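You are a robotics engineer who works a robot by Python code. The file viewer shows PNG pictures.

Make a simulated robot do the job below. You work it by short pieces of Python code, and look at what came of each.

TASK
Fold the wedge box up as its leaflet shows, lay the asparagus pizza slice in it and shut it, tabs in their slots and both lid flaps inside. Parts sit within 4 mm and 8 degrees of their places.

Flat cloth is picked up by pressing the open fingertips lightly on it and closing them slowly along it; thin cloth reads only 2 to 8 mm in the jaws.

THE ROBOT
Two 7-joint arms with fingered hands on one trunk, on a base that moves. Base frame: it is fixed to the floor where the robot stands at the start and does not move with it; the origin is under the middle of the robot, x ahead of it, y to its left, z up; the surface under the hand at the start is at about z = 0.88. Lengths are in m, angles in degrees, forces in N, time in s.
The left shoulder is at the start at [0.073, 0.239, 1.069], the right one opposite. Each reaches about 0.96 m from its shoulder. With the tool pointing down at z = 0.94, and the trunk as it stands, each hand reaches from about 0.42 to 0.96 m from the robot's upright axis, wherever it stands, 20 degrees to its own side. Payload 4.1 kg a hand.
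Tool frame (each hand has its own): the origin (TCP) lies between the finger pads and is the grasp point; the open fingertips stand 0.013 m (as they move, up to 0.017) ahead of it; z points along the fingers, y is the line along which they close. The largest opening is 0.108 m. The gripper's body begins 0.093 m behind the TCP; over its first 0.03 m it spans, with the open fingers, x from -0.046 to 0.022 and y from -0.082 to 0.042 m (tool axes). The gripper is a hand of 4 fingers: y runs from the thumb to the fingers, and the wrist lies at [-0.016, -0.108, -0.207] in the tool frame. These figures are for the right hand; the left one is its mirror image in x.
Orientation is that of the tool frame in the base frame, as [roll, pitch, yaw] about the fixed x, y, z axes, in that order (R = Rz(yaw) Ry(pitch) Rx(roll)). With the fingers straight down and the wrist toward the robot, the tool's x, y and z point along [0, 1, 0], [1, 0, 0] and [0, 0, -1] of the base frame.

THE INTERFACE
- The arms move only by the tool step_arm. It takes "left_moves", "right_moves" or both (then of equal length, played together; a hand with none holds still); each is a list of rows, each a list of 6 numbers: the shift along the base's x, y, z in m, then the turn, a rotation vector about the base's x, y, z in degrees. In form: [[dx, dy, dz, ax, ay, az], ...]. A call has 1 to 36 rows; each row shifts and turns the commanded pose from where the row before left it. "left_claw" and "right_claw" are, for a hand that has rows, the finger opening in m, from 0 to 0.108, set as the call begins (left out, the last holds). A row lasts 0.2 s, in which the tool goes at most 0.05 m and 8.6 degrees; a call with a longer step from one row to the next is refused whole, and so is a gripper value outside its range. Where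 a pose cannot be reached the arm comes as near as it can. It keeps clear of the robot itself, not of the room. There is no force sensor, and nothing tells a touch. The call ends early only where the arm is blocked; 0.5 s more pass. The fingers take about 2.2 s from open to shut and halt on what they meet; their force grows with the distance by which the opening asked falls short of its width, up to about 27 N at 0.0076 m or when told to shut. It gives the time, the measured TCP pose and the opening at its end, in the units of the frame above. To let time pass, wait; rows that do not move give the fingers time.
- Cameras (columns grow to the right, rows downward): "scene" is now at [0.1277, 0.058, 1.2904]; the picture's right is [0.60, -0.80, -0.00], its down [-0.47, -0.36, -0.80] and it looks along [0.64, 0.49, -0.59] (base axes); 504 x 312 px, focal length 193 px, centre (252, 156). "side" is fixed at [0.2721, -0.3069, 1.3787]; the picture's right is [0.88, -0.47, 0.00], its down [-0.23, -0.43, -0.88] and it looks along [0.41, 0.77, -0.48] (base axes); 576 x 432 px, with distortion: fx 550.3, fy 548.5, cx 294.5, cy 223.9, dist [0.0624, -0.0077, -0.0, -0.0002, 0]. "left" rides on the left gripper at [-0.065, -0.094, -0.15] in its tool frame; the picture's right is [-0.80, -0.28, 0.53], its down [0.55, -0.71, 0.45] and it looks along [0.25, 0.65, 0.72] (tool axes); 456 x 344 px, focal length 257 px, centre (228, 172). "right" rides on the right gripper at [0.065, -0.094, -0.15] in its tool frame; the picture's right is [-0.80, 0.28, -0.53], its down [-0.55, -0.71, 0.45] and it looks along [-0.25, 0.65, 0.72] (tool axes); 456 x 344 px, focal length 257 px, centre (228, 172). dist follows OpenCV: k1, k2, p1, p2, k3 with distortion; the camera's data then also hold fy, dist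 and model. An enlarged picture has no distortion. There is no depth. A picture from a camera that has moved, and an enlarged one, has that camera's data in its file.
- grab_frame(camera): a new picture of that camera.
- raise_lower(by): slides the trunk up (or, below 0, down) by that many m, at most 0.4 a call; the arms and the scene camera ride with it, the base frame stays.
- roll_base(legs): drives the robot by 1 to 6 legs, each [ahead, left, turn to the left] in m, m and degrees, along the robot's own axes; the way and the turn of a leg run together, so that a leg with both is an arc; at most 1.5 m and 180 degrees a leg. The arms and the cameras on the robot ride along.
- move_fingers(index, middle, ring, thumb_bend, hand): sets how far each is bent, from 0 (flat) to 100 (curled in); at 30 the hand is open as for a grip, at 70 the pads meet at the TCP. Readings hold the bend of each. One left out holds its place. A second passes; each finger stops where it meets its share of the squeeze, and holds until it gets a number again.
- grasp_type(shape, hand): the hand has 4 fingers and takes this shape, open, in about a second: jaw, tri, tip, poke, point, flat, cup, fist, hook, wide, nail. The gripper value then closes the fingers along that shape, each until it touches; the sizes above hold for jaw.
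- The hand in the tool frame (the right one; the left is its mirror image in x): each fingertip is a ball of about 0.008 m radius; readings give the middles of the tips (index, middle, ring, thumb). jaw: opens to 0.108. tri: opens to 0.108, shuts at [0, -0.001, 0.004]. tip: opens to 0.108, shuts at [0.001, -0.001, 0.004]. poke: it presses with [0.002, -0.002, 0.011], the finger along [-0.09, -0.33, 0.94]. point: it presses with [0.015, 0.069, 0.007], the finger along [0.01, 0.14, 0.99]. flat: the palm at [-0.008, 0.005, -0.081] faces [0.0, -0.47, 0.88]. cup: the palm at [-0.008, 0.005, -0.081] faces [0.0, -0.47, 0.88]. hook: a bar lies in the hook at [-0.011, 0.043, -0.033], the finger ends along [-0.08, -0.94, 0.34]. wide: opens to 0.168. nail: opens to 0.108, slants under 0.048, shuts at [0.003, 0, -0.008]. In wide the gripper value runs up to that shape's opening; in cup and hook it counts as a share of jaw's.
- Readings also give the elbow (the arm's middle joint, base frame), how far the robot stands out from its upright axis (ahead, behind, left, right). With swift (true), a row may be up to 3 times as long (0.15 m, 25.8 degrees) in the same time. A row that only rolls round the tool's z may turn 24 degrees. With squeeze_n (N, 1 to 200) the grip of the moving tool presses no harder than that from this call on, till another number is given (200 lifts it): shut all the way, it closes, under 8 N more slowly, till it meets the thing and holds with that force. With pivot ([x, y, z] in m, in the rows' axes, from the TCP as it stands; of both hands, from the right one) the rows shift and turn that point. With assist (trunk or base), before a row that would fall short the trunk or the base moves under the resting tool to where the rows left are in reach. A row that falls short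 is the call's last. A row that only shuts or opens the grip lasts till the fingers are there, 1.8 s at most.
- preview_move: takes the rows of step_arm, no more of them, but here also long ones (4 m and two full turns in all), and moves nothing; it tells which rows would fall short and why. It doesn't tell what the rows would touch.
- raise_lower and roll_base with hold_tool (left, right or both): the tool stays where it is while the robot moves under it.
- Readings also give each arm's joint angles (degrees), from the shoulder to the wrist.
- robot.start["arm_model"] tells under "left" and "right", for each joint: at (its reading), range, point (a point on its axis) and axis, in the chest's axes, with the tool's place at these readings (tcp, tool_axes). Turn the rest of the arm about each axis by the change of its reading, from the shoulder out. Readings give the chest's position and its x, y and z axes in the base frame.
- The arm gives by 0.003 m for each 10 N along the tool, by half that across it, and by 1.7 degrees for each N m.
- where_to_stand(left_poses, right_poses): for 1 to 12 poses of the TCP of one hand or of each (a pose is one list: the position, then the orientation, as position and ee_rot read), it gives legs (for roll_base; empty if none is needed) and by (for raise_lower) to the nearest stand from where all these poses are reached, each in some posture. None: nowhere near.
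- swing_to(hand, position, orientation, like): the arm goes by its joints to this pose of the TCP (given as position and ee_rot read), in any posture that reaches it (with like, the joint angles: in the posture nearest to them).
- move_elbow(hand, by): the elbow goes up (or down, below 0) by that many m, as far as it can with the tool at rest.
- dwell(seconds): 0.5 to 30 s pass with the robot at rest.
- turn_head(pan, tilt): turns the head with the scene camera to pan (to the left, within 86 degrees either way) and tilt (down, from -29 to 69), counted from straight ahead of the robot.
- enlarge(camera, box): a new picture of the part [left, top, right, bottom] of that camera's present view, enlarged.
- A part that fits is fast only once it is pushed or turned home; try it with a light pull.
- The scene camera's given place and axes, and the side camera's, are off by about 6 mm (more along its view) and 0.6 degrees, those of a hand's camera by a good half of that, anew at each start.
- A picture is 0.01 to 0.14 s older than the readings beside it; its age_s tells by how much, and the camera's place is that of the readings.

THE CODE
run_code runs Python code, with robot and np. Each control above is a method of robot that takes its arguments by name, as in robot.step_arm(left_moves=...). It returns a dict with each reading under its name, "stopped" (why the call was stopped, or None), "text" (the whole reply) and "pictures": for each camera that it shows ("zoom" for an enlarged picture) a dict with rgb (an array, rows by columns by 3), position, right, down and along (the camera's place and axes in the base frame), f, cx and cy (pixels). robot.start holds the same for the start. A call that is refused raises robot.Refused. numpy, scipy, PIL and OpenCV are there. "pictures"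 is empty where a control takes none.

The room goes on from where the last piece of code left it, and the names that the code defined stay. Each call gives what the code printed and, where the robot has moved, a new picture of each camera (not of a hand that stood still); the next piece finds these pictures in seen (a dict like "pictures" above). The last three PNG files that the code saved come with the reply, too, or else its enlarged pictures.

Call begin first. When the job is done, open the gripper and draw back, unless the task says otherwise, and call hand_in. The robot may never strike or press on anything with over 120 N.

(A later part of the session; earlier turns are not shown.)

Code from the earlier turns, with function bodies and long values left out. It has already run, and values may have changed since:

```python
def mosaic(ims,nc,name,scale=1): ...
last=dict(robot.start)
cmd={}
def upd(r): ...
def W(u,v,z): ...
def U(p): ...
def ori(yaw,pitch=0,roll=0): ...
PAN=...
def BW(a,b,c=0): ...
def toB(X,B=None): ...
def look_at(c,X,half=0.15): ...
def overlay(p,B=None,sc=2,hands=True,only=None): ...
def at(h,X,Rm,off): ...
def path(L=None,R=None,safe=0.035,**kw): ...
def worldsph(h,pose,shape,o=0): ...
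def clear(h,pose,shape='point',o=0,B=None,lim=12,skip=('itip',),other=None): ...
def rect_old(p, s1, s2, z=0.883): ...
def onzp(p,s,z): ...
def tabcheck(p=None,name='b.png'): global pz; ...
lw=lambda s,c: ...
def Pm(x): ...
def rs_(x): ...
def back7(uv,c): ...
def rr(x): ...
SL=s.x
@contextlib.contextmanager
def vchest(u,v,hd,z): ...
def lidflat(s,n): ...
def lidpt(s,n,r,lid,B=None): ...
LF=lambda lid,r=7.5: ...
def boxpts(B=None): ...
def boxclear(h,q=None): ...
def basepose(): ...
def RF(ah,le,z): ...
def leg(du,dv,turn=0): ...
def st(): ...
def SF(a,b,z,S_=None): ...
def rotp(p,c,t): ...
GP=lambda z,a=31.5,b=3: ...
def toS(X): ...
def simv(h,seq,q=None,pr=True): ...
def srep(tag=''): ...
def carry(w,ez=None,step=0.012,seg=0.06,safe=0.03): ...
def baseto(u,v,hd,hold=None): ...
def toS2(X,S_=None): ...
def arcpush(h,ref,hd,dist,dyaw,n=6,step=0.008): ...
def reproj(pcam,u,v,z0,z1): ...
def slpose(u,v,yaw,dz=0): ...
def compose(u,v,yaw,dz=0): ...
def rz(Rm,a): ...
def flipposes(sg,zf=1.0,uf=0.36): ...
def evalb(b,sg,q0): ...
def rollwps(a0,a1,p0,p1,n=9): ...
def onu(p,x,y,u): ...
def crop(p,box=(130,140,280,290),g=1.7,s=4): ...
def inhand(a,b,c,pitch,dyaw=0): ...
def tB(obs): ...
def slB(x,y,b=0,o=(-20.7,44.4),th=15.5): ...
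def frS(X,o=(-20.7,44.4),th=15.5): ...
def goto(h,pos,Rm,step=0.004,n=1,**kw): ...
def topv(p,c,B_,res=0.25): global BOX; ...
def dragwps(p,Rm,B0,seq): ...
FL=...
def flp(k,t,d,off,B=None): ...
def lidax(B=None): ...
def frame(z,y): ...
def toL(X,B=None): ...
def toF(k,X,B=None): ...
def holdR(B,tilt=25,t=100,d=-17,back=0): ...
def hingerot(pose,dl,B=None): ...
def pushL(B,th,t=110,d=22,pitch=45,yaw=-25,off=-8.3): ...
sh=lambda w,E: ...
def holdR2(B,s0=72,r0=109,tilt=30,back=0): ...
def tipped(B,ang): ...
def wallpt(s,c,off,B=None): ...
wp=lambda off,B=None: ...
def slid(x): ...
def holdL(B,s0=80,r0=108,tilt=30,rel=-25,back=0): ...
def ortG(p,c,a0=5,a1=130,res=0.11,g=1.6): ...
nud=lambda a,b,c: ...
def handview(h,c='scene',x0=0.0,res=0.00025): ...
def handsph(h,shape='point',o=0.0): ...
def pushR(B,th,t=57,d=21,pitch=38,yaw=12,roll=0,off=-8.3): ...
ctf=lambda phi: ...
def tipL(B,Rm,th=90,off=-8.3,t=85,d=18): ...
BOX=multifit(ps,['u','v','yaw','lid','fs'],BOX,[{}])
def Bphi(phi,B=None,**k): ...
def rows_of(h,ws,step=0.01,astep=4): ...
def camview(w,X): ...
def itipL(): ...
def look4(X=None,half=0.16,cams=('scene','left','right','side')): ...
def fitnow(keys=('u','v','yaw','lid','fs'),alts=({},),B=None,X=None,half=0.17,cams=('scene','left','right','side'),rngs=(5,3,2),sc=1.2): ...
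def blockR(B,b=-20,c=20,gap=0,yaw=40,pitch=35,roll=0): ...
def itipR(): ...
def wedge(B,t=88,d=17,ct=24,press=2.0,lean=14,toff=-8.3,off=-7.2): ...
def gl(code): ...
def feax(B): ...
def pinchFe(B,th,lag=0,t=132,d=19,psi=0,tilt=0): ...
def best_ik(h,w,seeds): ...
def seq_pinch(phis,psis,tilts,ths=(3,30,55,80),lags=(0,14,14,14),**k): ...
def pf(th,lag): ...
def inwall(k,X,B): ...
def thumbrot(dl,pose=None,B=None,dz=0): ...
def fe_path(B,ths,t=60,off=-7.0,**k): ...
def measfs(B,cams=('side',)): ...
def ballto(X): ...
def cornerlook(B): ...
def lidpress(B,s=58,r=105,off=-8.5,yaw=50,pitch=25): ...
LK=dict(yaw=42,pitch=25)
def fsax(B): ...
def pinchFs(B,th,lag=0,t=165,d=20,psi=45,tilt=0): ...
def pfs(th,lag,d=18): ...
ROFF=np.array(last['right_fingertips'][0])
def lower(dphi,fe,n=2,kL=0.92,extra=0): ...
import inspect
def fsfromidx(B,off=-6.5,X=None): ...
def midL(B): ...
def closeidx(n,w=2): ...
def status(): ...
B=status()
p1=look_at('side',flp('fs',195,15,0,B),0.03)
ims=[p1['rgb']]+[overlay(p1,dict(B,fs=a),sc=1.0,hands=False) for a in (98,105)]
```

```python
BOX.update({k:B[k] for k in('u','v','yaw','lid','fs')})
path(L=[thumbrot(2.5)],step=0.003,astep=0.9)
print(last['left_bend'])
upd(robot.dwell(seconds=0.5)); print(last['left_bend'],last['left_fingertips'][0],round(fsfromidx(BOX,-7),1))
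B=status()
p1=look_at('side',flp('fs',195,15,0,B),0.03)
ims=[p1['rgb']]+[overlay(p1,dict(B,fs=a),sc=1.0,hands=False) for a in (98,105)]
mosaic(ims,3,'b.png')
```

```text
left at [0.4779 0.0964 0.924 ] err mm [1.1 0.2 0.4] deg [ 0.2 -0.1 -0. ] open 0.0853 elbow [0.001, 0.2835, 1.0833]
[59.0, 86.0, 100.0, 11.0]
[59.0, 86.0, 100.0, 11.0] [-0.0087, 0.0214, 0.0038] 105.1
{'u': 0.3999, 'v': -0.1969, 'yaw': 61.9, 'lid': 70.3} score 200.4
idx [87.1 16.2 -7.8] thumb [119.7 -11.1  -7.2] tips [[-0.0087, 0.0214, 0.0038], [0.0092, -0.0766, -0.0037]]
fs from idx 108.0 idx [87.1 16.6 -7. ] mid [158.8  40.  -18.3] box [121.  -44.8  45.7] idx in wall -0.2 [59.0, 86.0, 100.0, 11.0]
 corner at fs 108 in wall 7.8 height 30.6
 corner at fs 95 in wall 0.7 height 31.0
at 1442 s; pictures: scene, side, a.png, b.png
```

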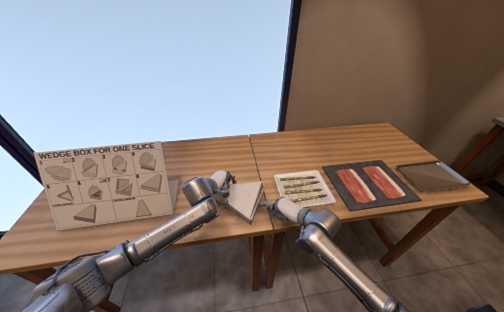

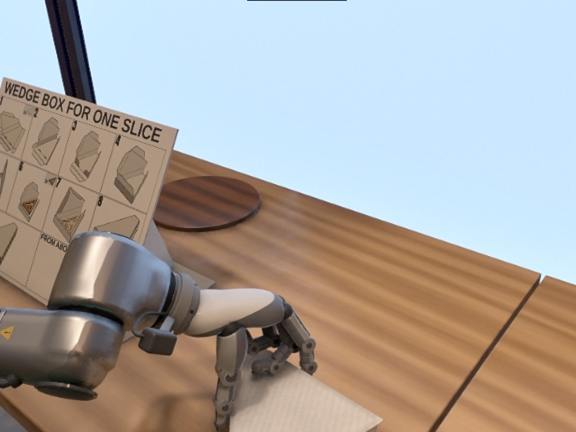

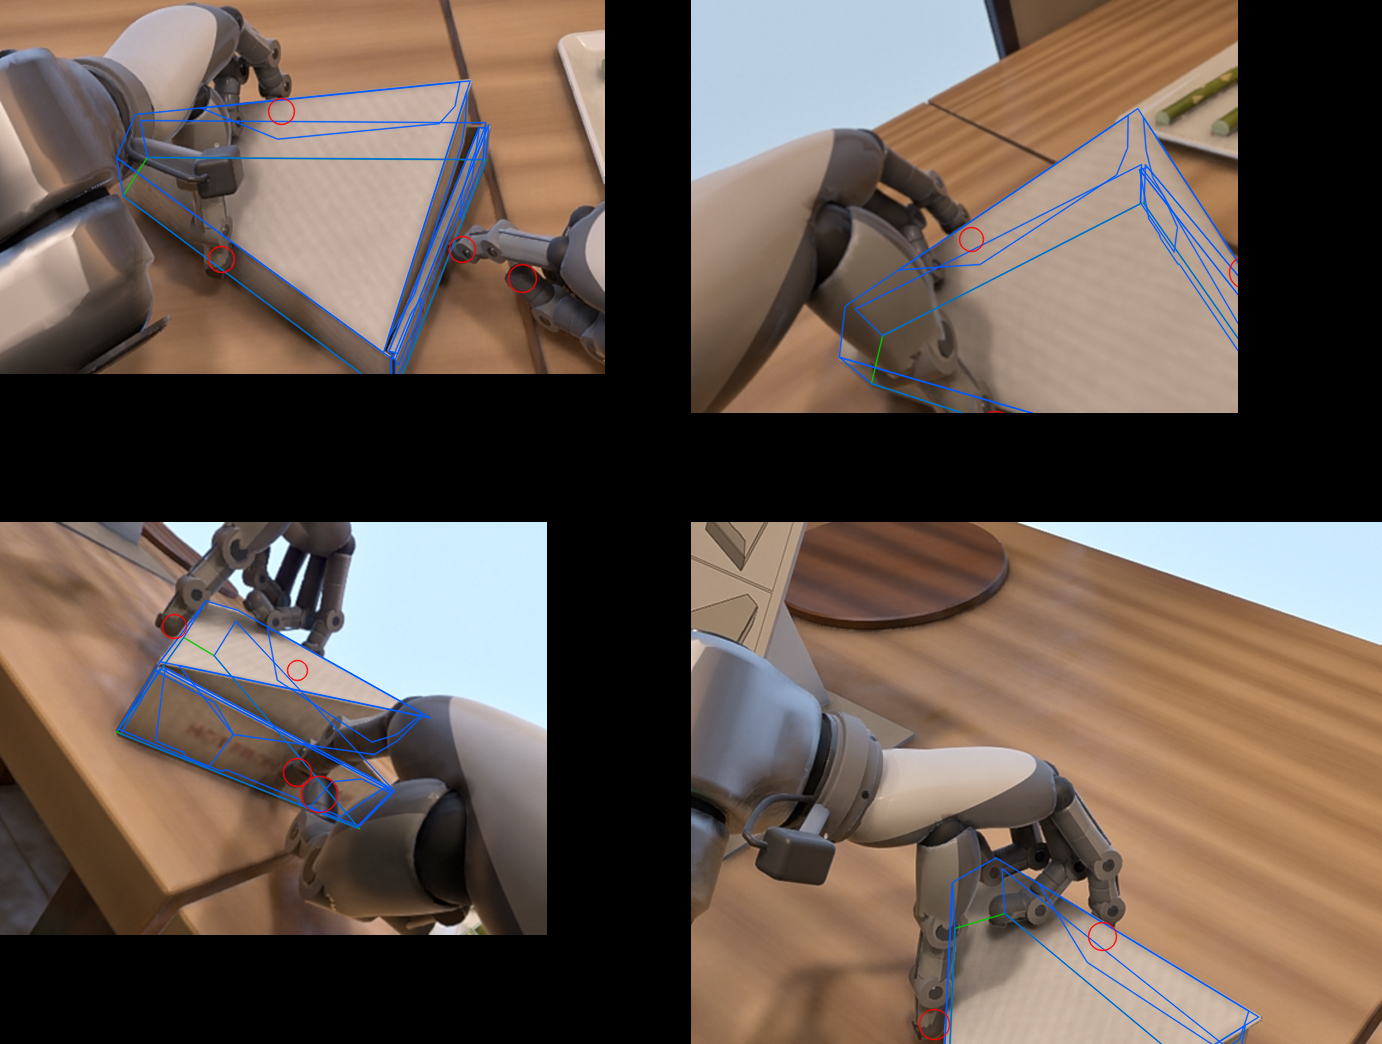

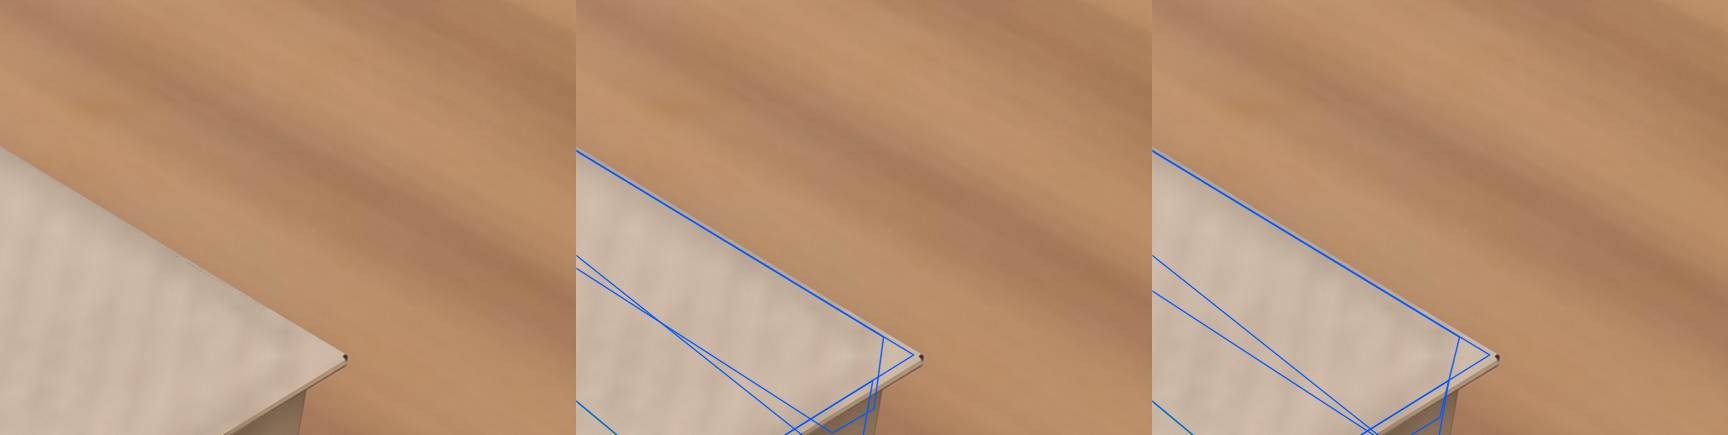

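```python
BOX.update({k:B[k] for k in('u','v','yaw','lid','fs')})
upd(robot.move_fingers(hand='left',index=44)); print(last['left_bend'])
upd(robot.dwell(seconds=1.0)); print(last['left_bend'],last['left_fingertips'])
BOX['fs']=95
B=fitnow(keys=('u','v','yaw','lid'),alts=({},{'lid':73},{'lid':68}))
zs=[look_at(c,flp('fs',180,15,0,B),0.05) for c in ('scene','side')]
mosaic([p['rgb'] for p in zs]+[overlay(p,B,sc=1.0,hands=False) for p in zs],2,'b.png')
```

```text
[45.0, 86.0, 100.0, 12.0]
[44.0, 83.0, 100.0, 11.0] [[-0.0084, 0.0433, 0.0043], [0.0114, -0.0133, -0.0259], [0.027, -0.0104, -0.0682], [0.0092, -0.0766, -0.0037]]
{'u': 0.4016, 'v': -0.1946, 'yaw': 60.0, 'lid': 73.1} score 206.55
idx [ 88.3  12.1 -19.1] thumb [113.3 -12.2 -10.9] tips [[-0.0084, 0.0433, 0.0043], [0.0092, -0.0766, -0.0037]]
at 1444 s; pictures: scene, left, side, a.png, b.png
```

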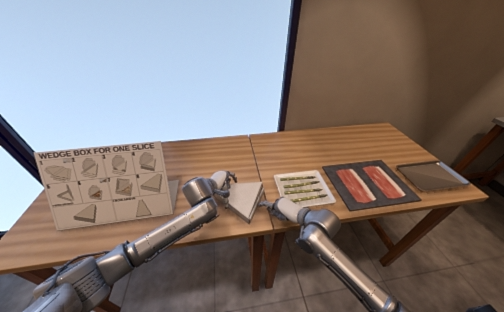

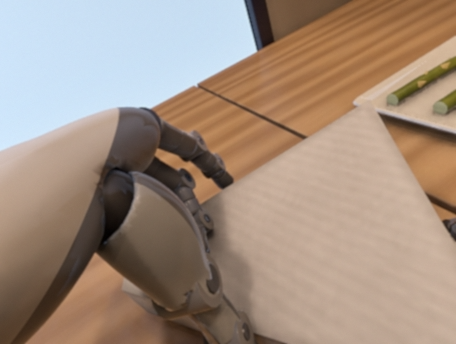

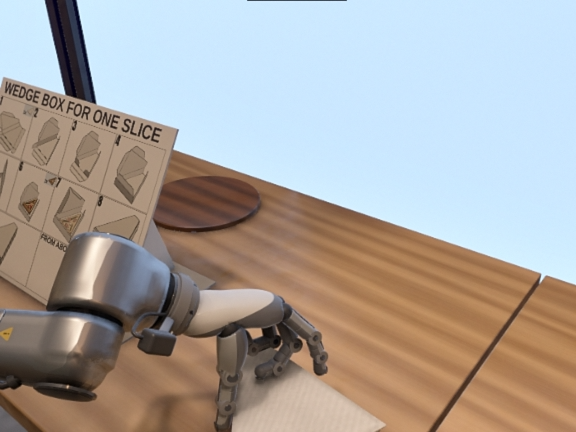

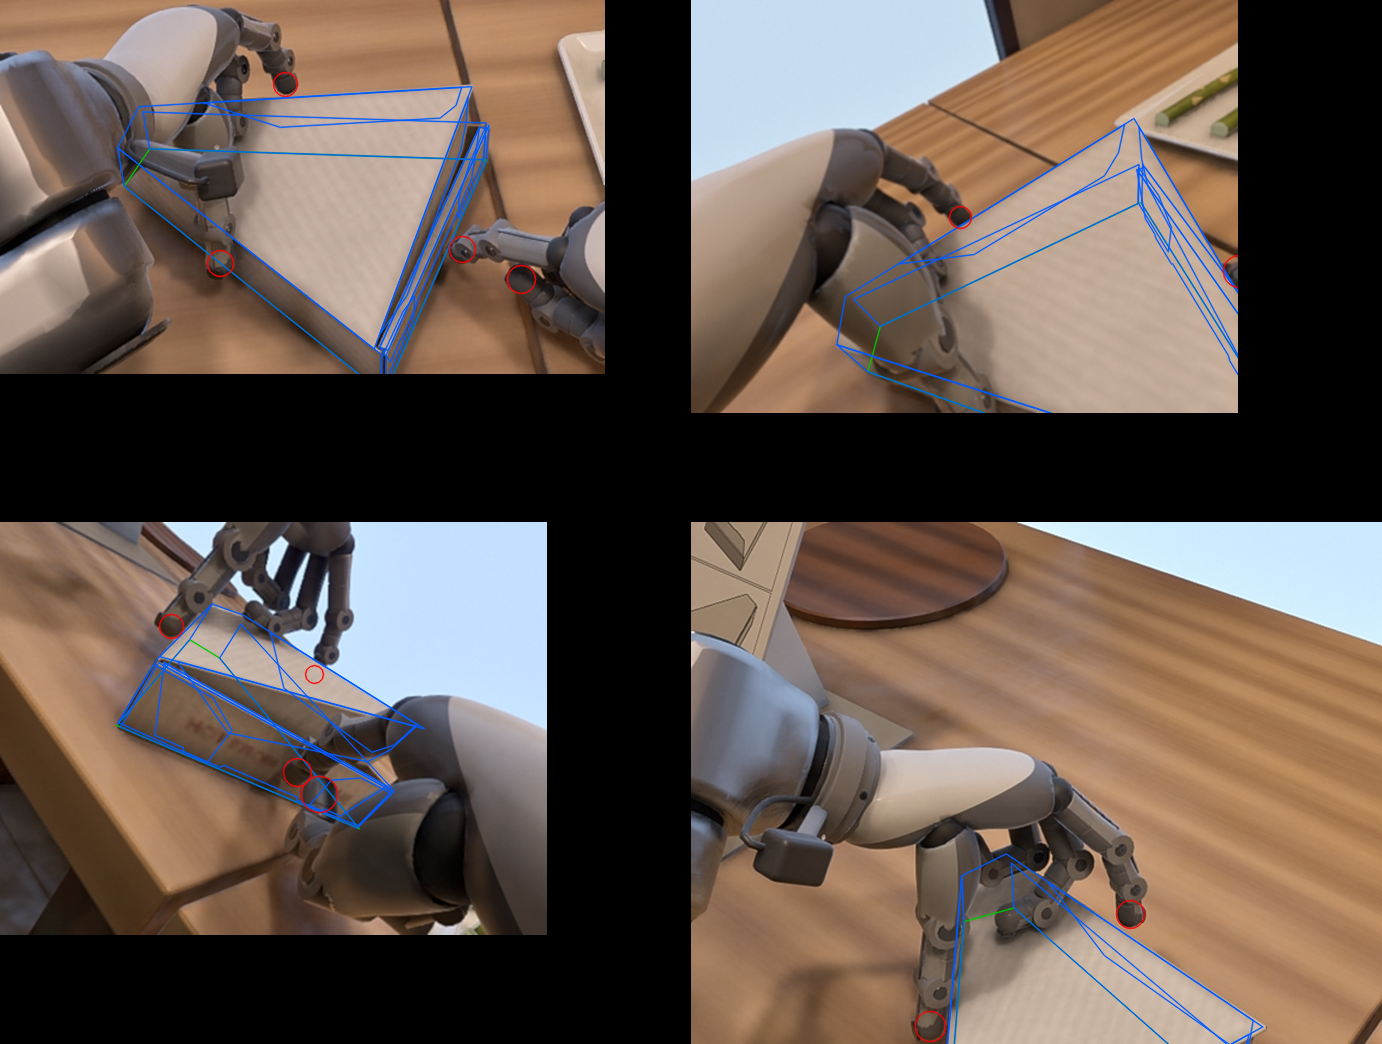

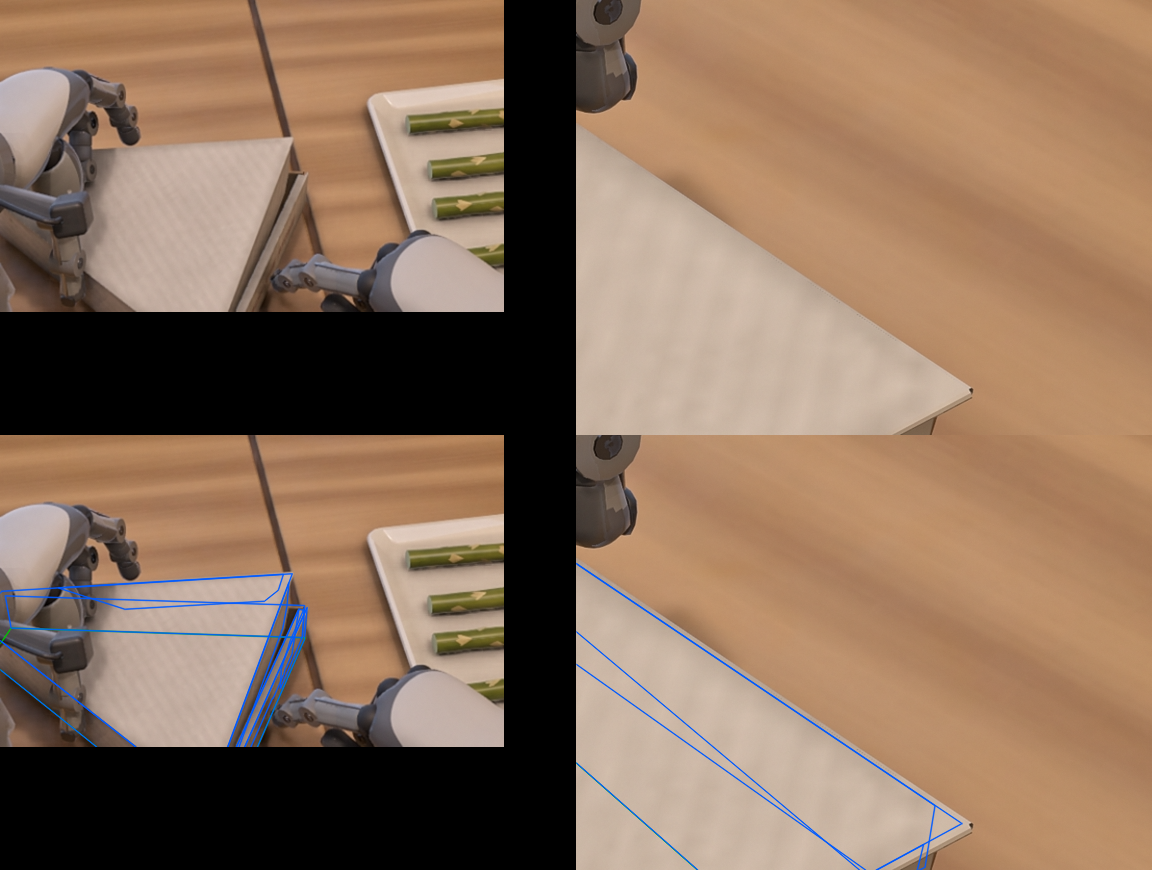

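```python
BOX.update({k:B[k] for k in('u','v','yaw','lid')})
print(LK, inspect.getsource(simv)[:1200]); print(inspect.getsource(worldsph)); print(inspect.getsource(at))
X0=itipR(); x=toB(X0)
w1=at('right',BW(-28,x[1],x[2]+6),ori(35,24),ROFF)
w2=at('right',BW(-28,x[1]-3,100),ori(38,24),ROFF)
w3=lidpress(BOX,s=50,r=105,off=-30,yaw=42,pitch=25)
w4=lidpress(BOX,s=50,r=105,off=-11,yaw=42,pitch=25)
w5=lidpress(dict(BOX,lid=90),s=50,r=105,off=-8,yaw=42,pitch=25)
for w,Bq in((w1,BOX),(w2,BOX),(w3,BOX),(w4,BOX),(w5,dict(BOX,lid=90))):
    print(U(w[0]).round(3),clear('right',w,'point',0,Bq,lim=15,other=('left',cmd['left'],'jaw',0.108)))
print(simv('right',[w1,w2,w3,w4,w5]))
```

```text
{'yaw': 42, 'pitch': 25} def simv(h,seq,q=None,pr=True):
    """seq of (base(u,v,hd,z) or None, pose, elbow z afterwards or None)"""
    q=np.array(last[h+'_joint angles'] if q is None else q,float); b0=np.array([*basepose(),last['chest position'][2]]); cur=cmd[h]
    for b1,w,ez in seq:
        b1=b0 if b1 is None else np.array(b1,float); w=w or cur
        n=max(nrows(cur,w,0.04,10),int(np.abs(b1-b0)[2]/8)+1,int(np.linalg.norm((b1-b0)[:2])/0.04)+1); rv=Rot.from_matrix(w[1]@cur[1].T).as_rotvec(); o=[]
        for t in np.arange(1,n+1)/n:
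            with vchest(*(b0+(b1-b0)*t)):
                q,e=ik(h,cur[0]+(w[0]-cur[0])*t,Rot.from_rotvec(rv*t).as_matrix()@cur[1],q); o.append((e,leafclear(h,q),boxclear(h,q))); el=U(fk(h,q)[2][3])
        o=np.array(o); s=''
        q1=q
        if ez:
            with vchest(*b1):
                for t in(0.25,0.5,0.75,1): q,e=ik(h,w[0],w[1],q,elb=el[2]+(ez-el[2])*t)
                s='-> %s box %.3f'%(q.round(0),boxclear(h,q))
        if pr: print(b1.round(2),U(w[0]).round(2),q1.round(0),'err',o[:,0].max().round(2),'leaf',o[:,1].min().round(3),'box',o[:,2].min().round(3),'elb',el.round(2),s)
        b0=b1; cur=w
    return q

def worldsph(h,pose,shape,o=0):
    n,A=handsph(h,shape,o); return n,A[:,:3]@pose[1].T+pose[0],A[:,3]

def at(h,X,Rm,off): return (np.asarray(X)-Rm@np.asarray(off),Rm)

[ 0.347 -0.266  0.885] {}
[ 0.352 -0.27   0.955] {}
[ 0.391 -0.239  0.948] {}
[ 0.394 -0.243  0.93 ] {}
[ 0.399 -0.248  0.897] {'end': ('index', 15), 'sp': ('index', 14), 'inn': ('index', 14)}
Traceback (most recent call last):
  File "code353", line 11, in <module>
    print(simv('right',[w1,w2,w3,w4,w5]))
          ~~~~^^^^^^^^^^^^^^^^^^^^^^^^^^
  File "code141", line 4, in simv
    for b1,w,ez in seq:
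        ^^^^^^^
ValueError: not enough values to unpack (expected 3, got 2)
at 1444 s; pictures: none, as the robot has not moved
```

```python
simv('right',[(None,w,None) for w in (w1,w2,w3,w4,w5)])
path(R=[w1],step=0.006); path(R=[w2,w3],step=0.015,astep=4); path(R=[w4],step=0.006)
B=fitnow(keys=('u','v','yaw','lid'))
print('ball on lid',toL(itipR(),B).round(1))
```

```text
[-0.21 -0.09  2.9   1.35] [ 0.35 -0.27  0.88] [ -4.  29. -23. 116.  27. -38.  -2.] err 0.0 leaf 0.417 box 0.106 elb [-0.11 -0.5   1.01] 
[-0.21 -0.09  2.9   1.35] [ 0.35 -0.27  0.96] [ -1.  35. -21. 124.  33. -45.   1.] err 0.0 leaf 0.423 box 0.125 elb [-0.09 -0.54  1.03] 
[-0.21 -0.09  2.9   1.35] [ 0.39 -0.24  0.95] [  6.  34. -25. 117.  37. -43.  -2.] err 0.0 leaf 0.391 box 0.112 elb [-0.04 -0.52  1.03] 
[-0.21 -0.09  2.9   1.35] [ 0.39 -0.24  0.93] [  6.  34. -25. 115.  38. -40.  -4.] err 0.0 leaf 0.392 box 0.098 elb [-0.04 -0.52  1.03] 
[-0.21 -0.09  2.9   1.35] [ 0.4  -0.25  0.9 ] [  6.  34. -27. 110.  40. -36.  -8.] err 0.0 leaf 0.393 box 0.076 elb [-0.04 -0.52  1.03] 
right at [ 0.4228 -0.1139  0.8865] err mm [ 0.1 -2.7  1.8] deg [ 0.  -0.   0.1] open 0.1035 elbow [0.0894, -0.5092, 1.011]
right at [ 0.454  -0.0716  0.9498] err mm [ 1.3 -2.6  1.7] deg [-0.  -0.1  0.2] open 0.1035 elbow [0.1661, -0.5009, 1.0327]
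right at [ 0.4582 -0.0723  0.9297] err mm [ 0.8 -1.  -0.1] deg [0.1 0.  0.3] open 0.1035 elbow [0.1606, -0.4984, 1.0302]
{'u': 0.4022, 'v': -0.1946, 'yaw': 60.1, 'lid': 72.7} score 190.24
idx [ 88.4  14.1 -18.8] thumb [113.2 -13.3 -10.9] tips [[-0.0084, 0.0433, 0.0043], [0.0092, -0.0766, -0.0037]]
ball on lid [ 49.  105.2 -11.1]
at 1449 s; pictures: scene, right, side, a.png
```

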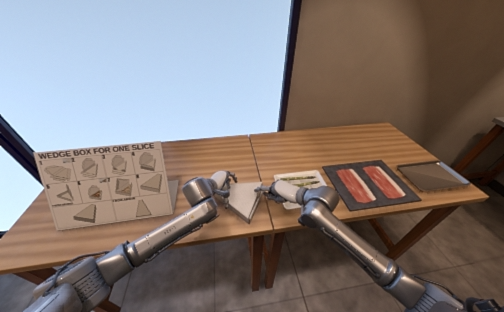

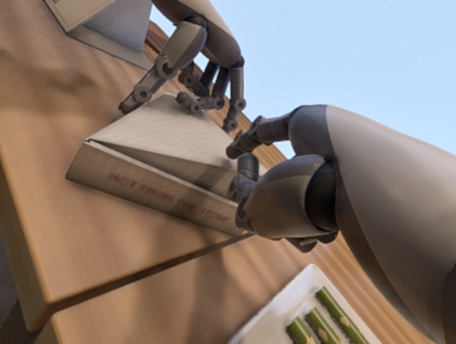

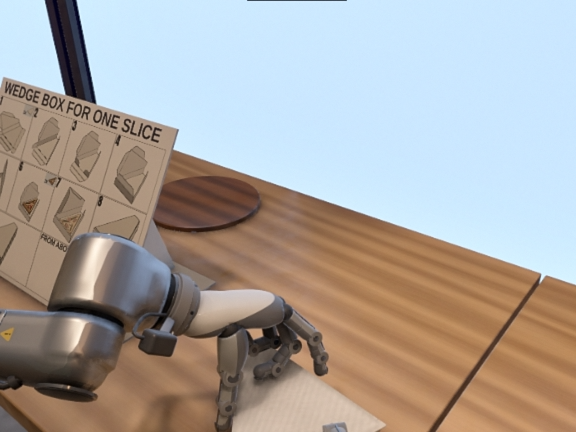

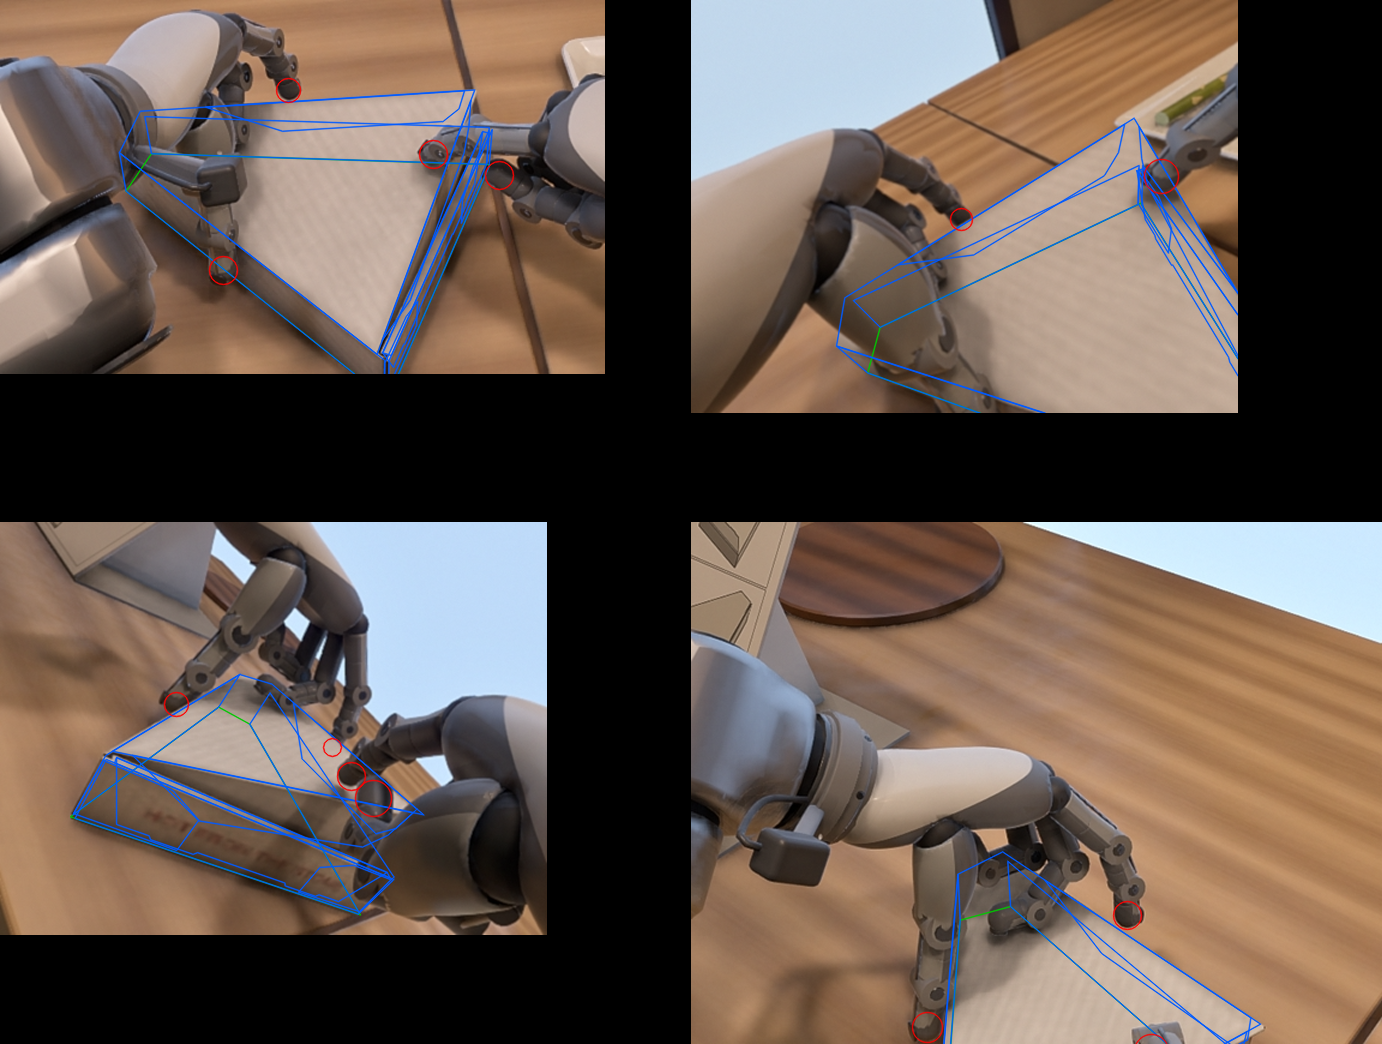

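```python
BOX.update({k:B[k] for k in('u','v','yaw','lid')})
ws=[lidpress(dict(BOX,lid=a),s=50,r=105,off=-8.3,yaw=42,pitch=25) for a in (73,75,77,79,81)]
path(R=ws,step=0.003)
B=fitnow(keys=('u','v','yaw','lid'),B=dict(BOX,lid=80,fs=91,fe=90),alts=({},{'lid':77}))
print('ball on lid',toL(itipR(),B).round(1))
```

```text
right at [ 0.4631 -0.075   0.9126] err mm [ 0.8 -1.8 -0.8] deg [0.2 0.  0.3] open 0.1035 elbow [0.1606, -0.4984, 1.0302]
{'u': 0.4023, 'v': -0.1946, 'yaw': 60.1, 'lid': 78.9} score 182.76
idx [ 89.2   4.8 -18.4] thumb [113.1 -13.2 -10.9] tips [[-0.0084, 0.0433, 0.0043], [0.0092, -0.0766, -0.0037]]
ball on lid [ 48.6 105.9  -4.7]
at 1452 s; pictures: scene, right, side, a.png
```

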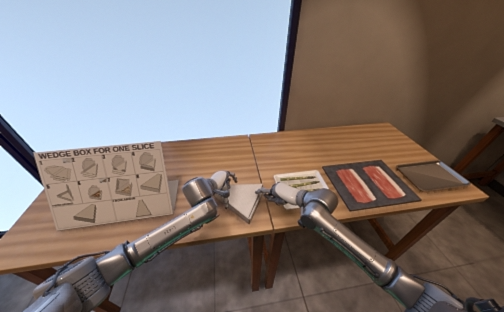

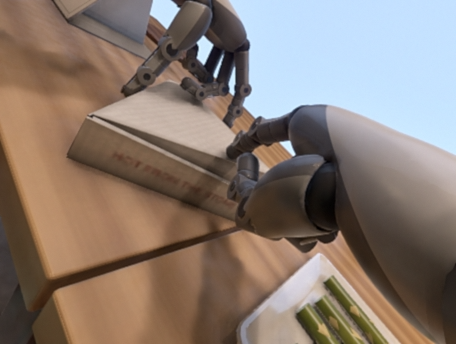

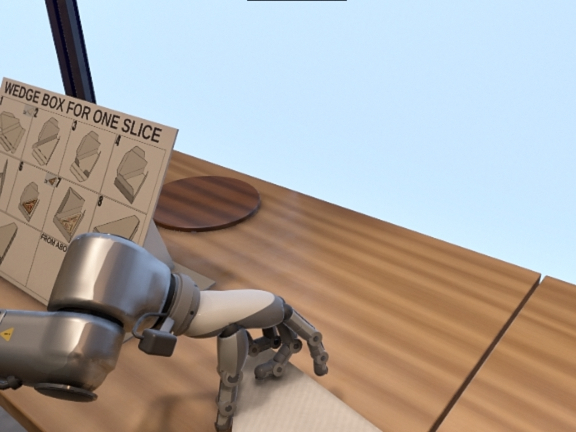

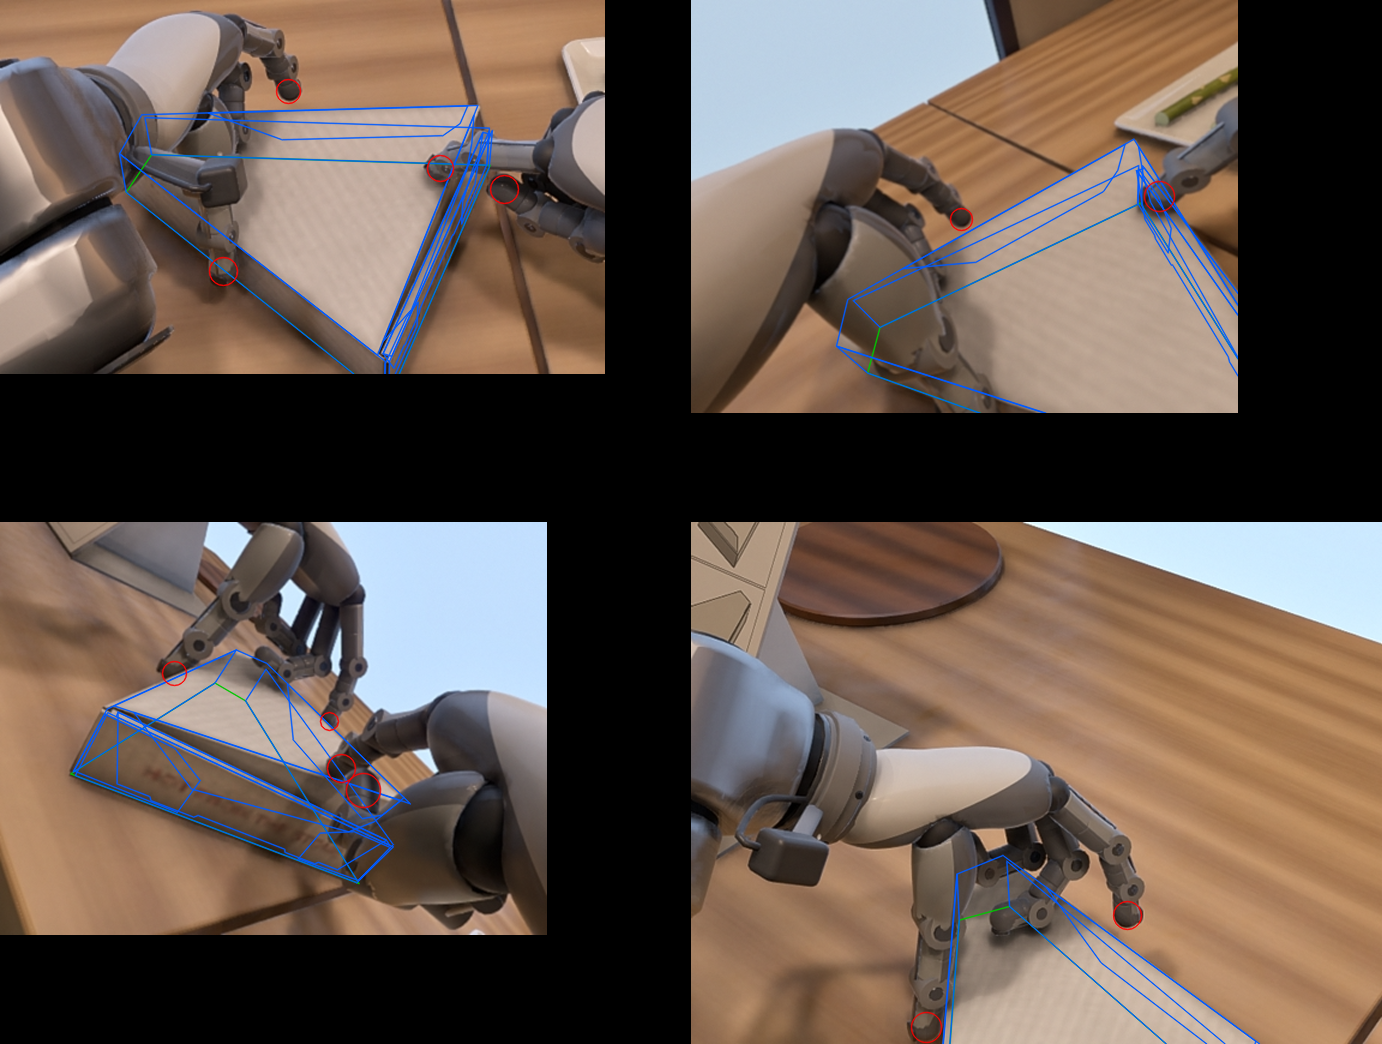

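```python
BOX.update({k:B[k] for k in('u','v','yaw','lid')}); BOX.update(fs=91,fe=90)
print(last['right_bend'],last['right_fingertips'],ROFF)
X=itipR()
zs=[look_at(c,X,0.04) for c in ('scene','left','right')]
mosaic([p['rgb'] for p in zs]+[overlay(p,BOX,sc=1.0) for p in zs],3,'b.png')
for a in (79,85,90):
    Bq=dict(BOX,lid=a,fs=90,fe=89)
    P=np.array(PAN['fe'][2]); o,e,n=FL['fe']; td=np.c_[(P-o)@e,(P-o)@n]
    print(a,'fe',[toB(flp('fe',t,d,0,Bq)).round(1).tolist() for t,d in td if d>5])
    print(a,'fs',[toB(flp('fs',t,d,0,Bq)).round(1).tolist() for t,d in ((82.6,31.5),(183.8,31.5))])
print(SL if np.size(SL)<60 else np.shape(SL))
```

```text
[28.0, 99.0, 100.0, 99.0] [[0.0148, 0.0675, -0.0004], [-0.0099, -0.0077, -0.0614], [-0.0269, -0.0118, -0.0673], [0.0113, 0.0337, -0.0292]] [0.0142 0.067  0.0003]
79 fe [[6.1, -65.7, 42.3], [5.2, -55.8, 29.0], [4.8, 37.7, 13.8]]
79 fs [[124.0, -44.1, 19.0], [28.4, -75.5, 29.8]]
85 fe [[6.2, -65.5, 27.5], [5.7, -54.4, 15.1], [5.6, 40.2, 9.3]]
85 fs [[124.7, -42.0, 10.5], [28.9, -74.1, 14.8]]
90 fe [[6.6, -64.3, 15.1], [6.5, -52.2, 3.8], [6.5, 42.5, 5.7]]
90 fs [[125.6, -39.5, 3.6], [29.7, -71.9, 2.5]]
[694.7051 338.1041  27.128 ]
at 1452 s; pictures: b.png
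```

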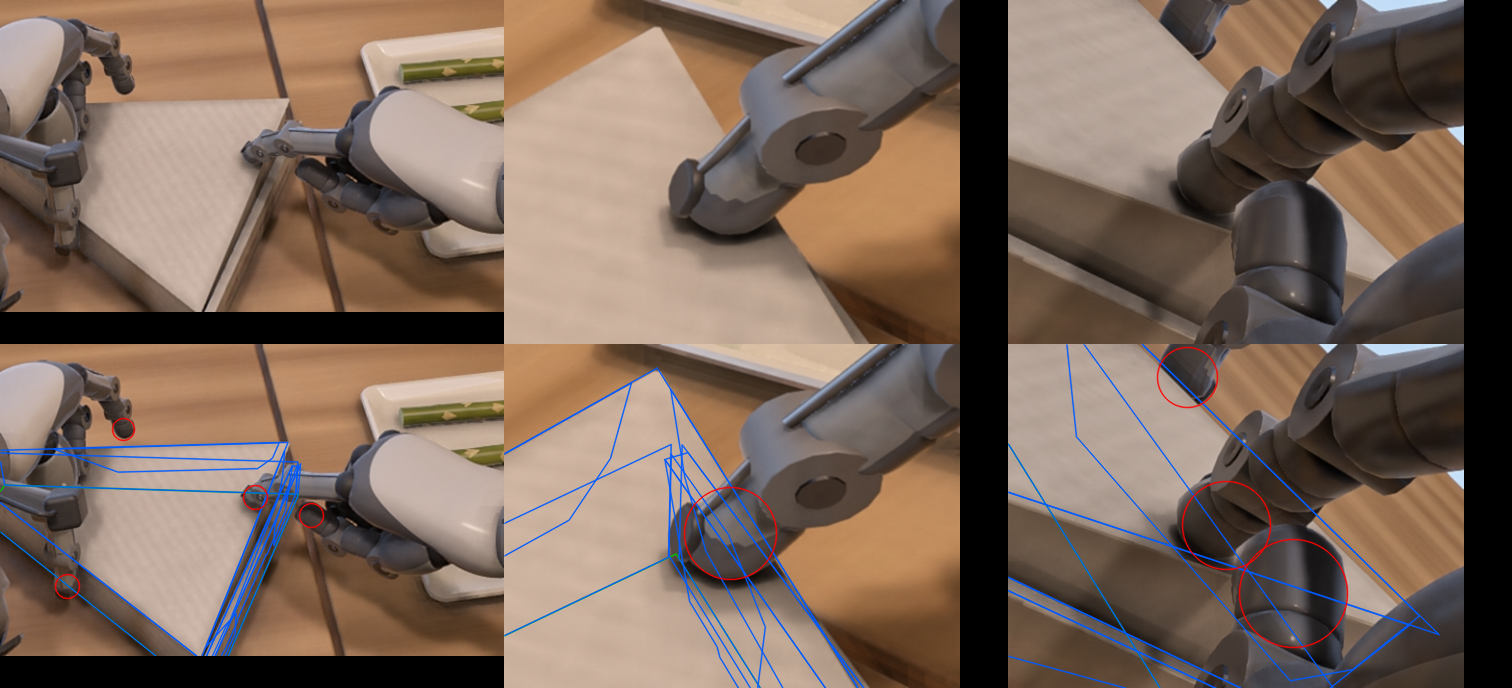

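```python
p,Rm=cmd['left']
d=lambda u,v,z: W(u,v,z)-W(0,0,0)
l1=(p+d(-0.003,0.001,0.012),Rm); l2=(p+d(-0.004,0.004,0.045),Rm); l3=(p+d(-0.04,0.02,0.085),Rm)
simv('left',[(None,w,None) for w in (l1,l2,l3)])
path(L=[l1,l2],step=0.006); path(L=[l3],step=0.015)
B=fitnow(keys=('u','v','yaw','lid'),alts=({},{'lid':81}),X=BW(80,0,30))
print('ball on lid',toL(itipR(),B).round(1))
```

```text
[-0.21 -0.09  2.9   1.35] [ 0.47 -0.1   0.94] [ 39.  23. -59.  91.  14. -46.  63.] err 0.0 leaf 0.136 box -0.018 elb [0.12 0.26 1.09] 
[-0.21 -0.09  2.9   1.35] [ 0.47 -0.09  0.97] [ 41.  25. -58.  95.  16. -50.  63.] err 0.0 leaf 0.145 box 0.008 elb [0.13 0.27 1.1 ] 
[-0.21 -0.09  2.9   1.35] [ 0.44 -0.08  1.01] [ 40.  30. -57. 108.  17. -57.  65.] err 0.0 leaf 0.157 box 0.019 elb [0.12 0.31 1.11] 
left at [0.4716 0.0994 0.9664] err mm [ 0.   1.1 -2.2] deg [-0.  -0.1  0.1] open 0.1052 elbow [0.0069, 0.2988, 1.0956]
left at [0.4321 0.0998 1.0077] err mm [-0.1  0.7 -0.9] deg [ 0.  -0.2  0.2] open 0.1052 elbow [-0.0131, 0.3287, 1.1039]
{'u': 0.4017, 'v': -0.1943, 'yaw': 59.7, 'lid': 79.0} score 219.85
idx [ 86.1 -86.3  14.2] thumb [ 95.4  71.5 -53.7] tips [[-0.0084, 0.0433, 0.0043], [0.0092, -0.0766, -0.0037]]
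ball on lid [ 49.3 105.3  -4.4]
at 1455 s; pictures: scene, left, side, a.png
```

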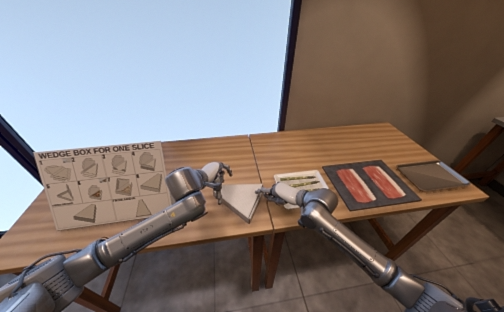

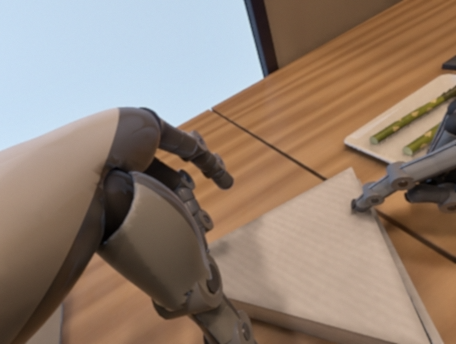

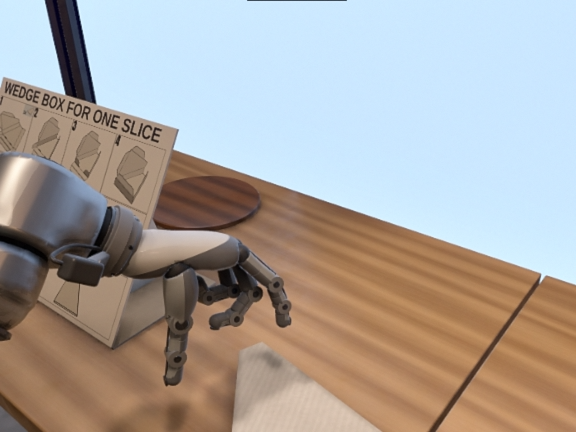

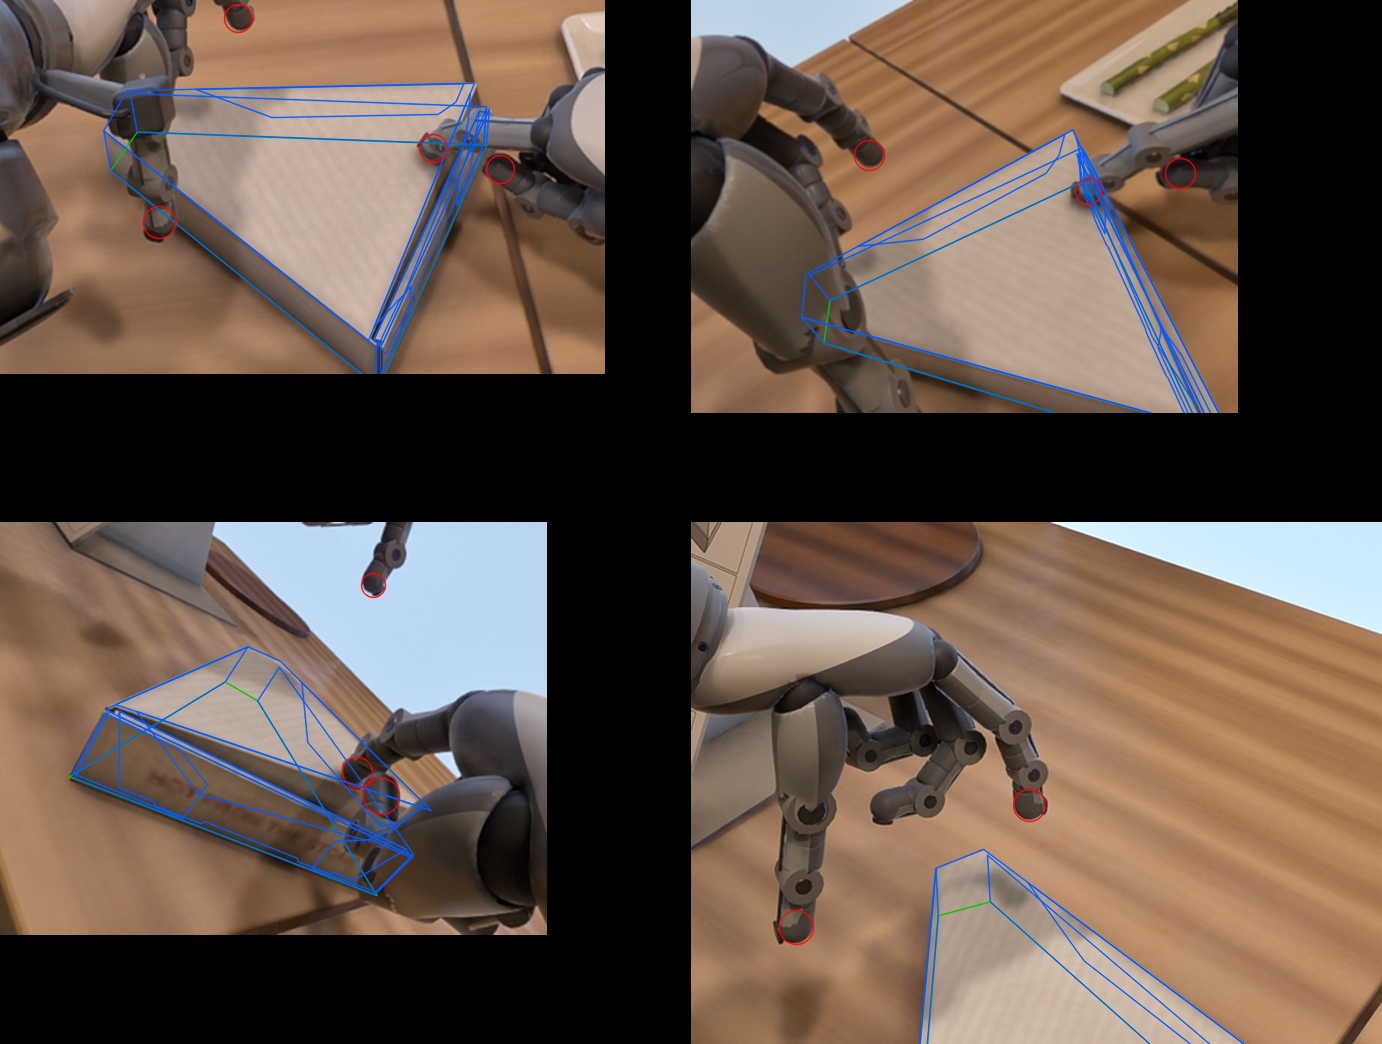

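```python
BOX.update({k:B[k] for k in('u','v','yaw','lid')})
ws=[lidpress(dict(BOX,lid=a),s=50,r=105,off=-8.3,yaw=42,pitch=25) for a in (83,85)]
path(R=ws,step=0.002)
B=fitnow(keys=('u','v','yaw','lid'),B=dict(BOX,lid=83),alts=({},{'lid':80}),X=BW(60,0,30))
print('ball on lid',toL(itipR(),B).round(1),last['right_bend'],last['right_fingertips'][0])
```

```text
right at [ 0.4623 -0.0757  0.9054] err mm [-0.6 -1.8 -0.7] deg [ 0.1 -0.   0.4] open 0.0 elbow [0.1643, -0.5029, 1.0283]
{'u': 0.4017, 'v': -0.1947, 'yaw': 59.8, 'lid': 81.9} score 234.46
idx [ 83.1 -89.3  17.2] thumb [ 96.3  71.4 -53.7] tips [[-0.0084, 0.0433, 0.0043], [0.0092, -0.0766, -0.0037]]
ball on lid [ 48.9 104.8  -3.4] [27.0, 99.0, 100.0, 99.0] [0.0143, 0.0683, -0.0007]
at 1456 s; pictures: scene, right, side, a.png
```

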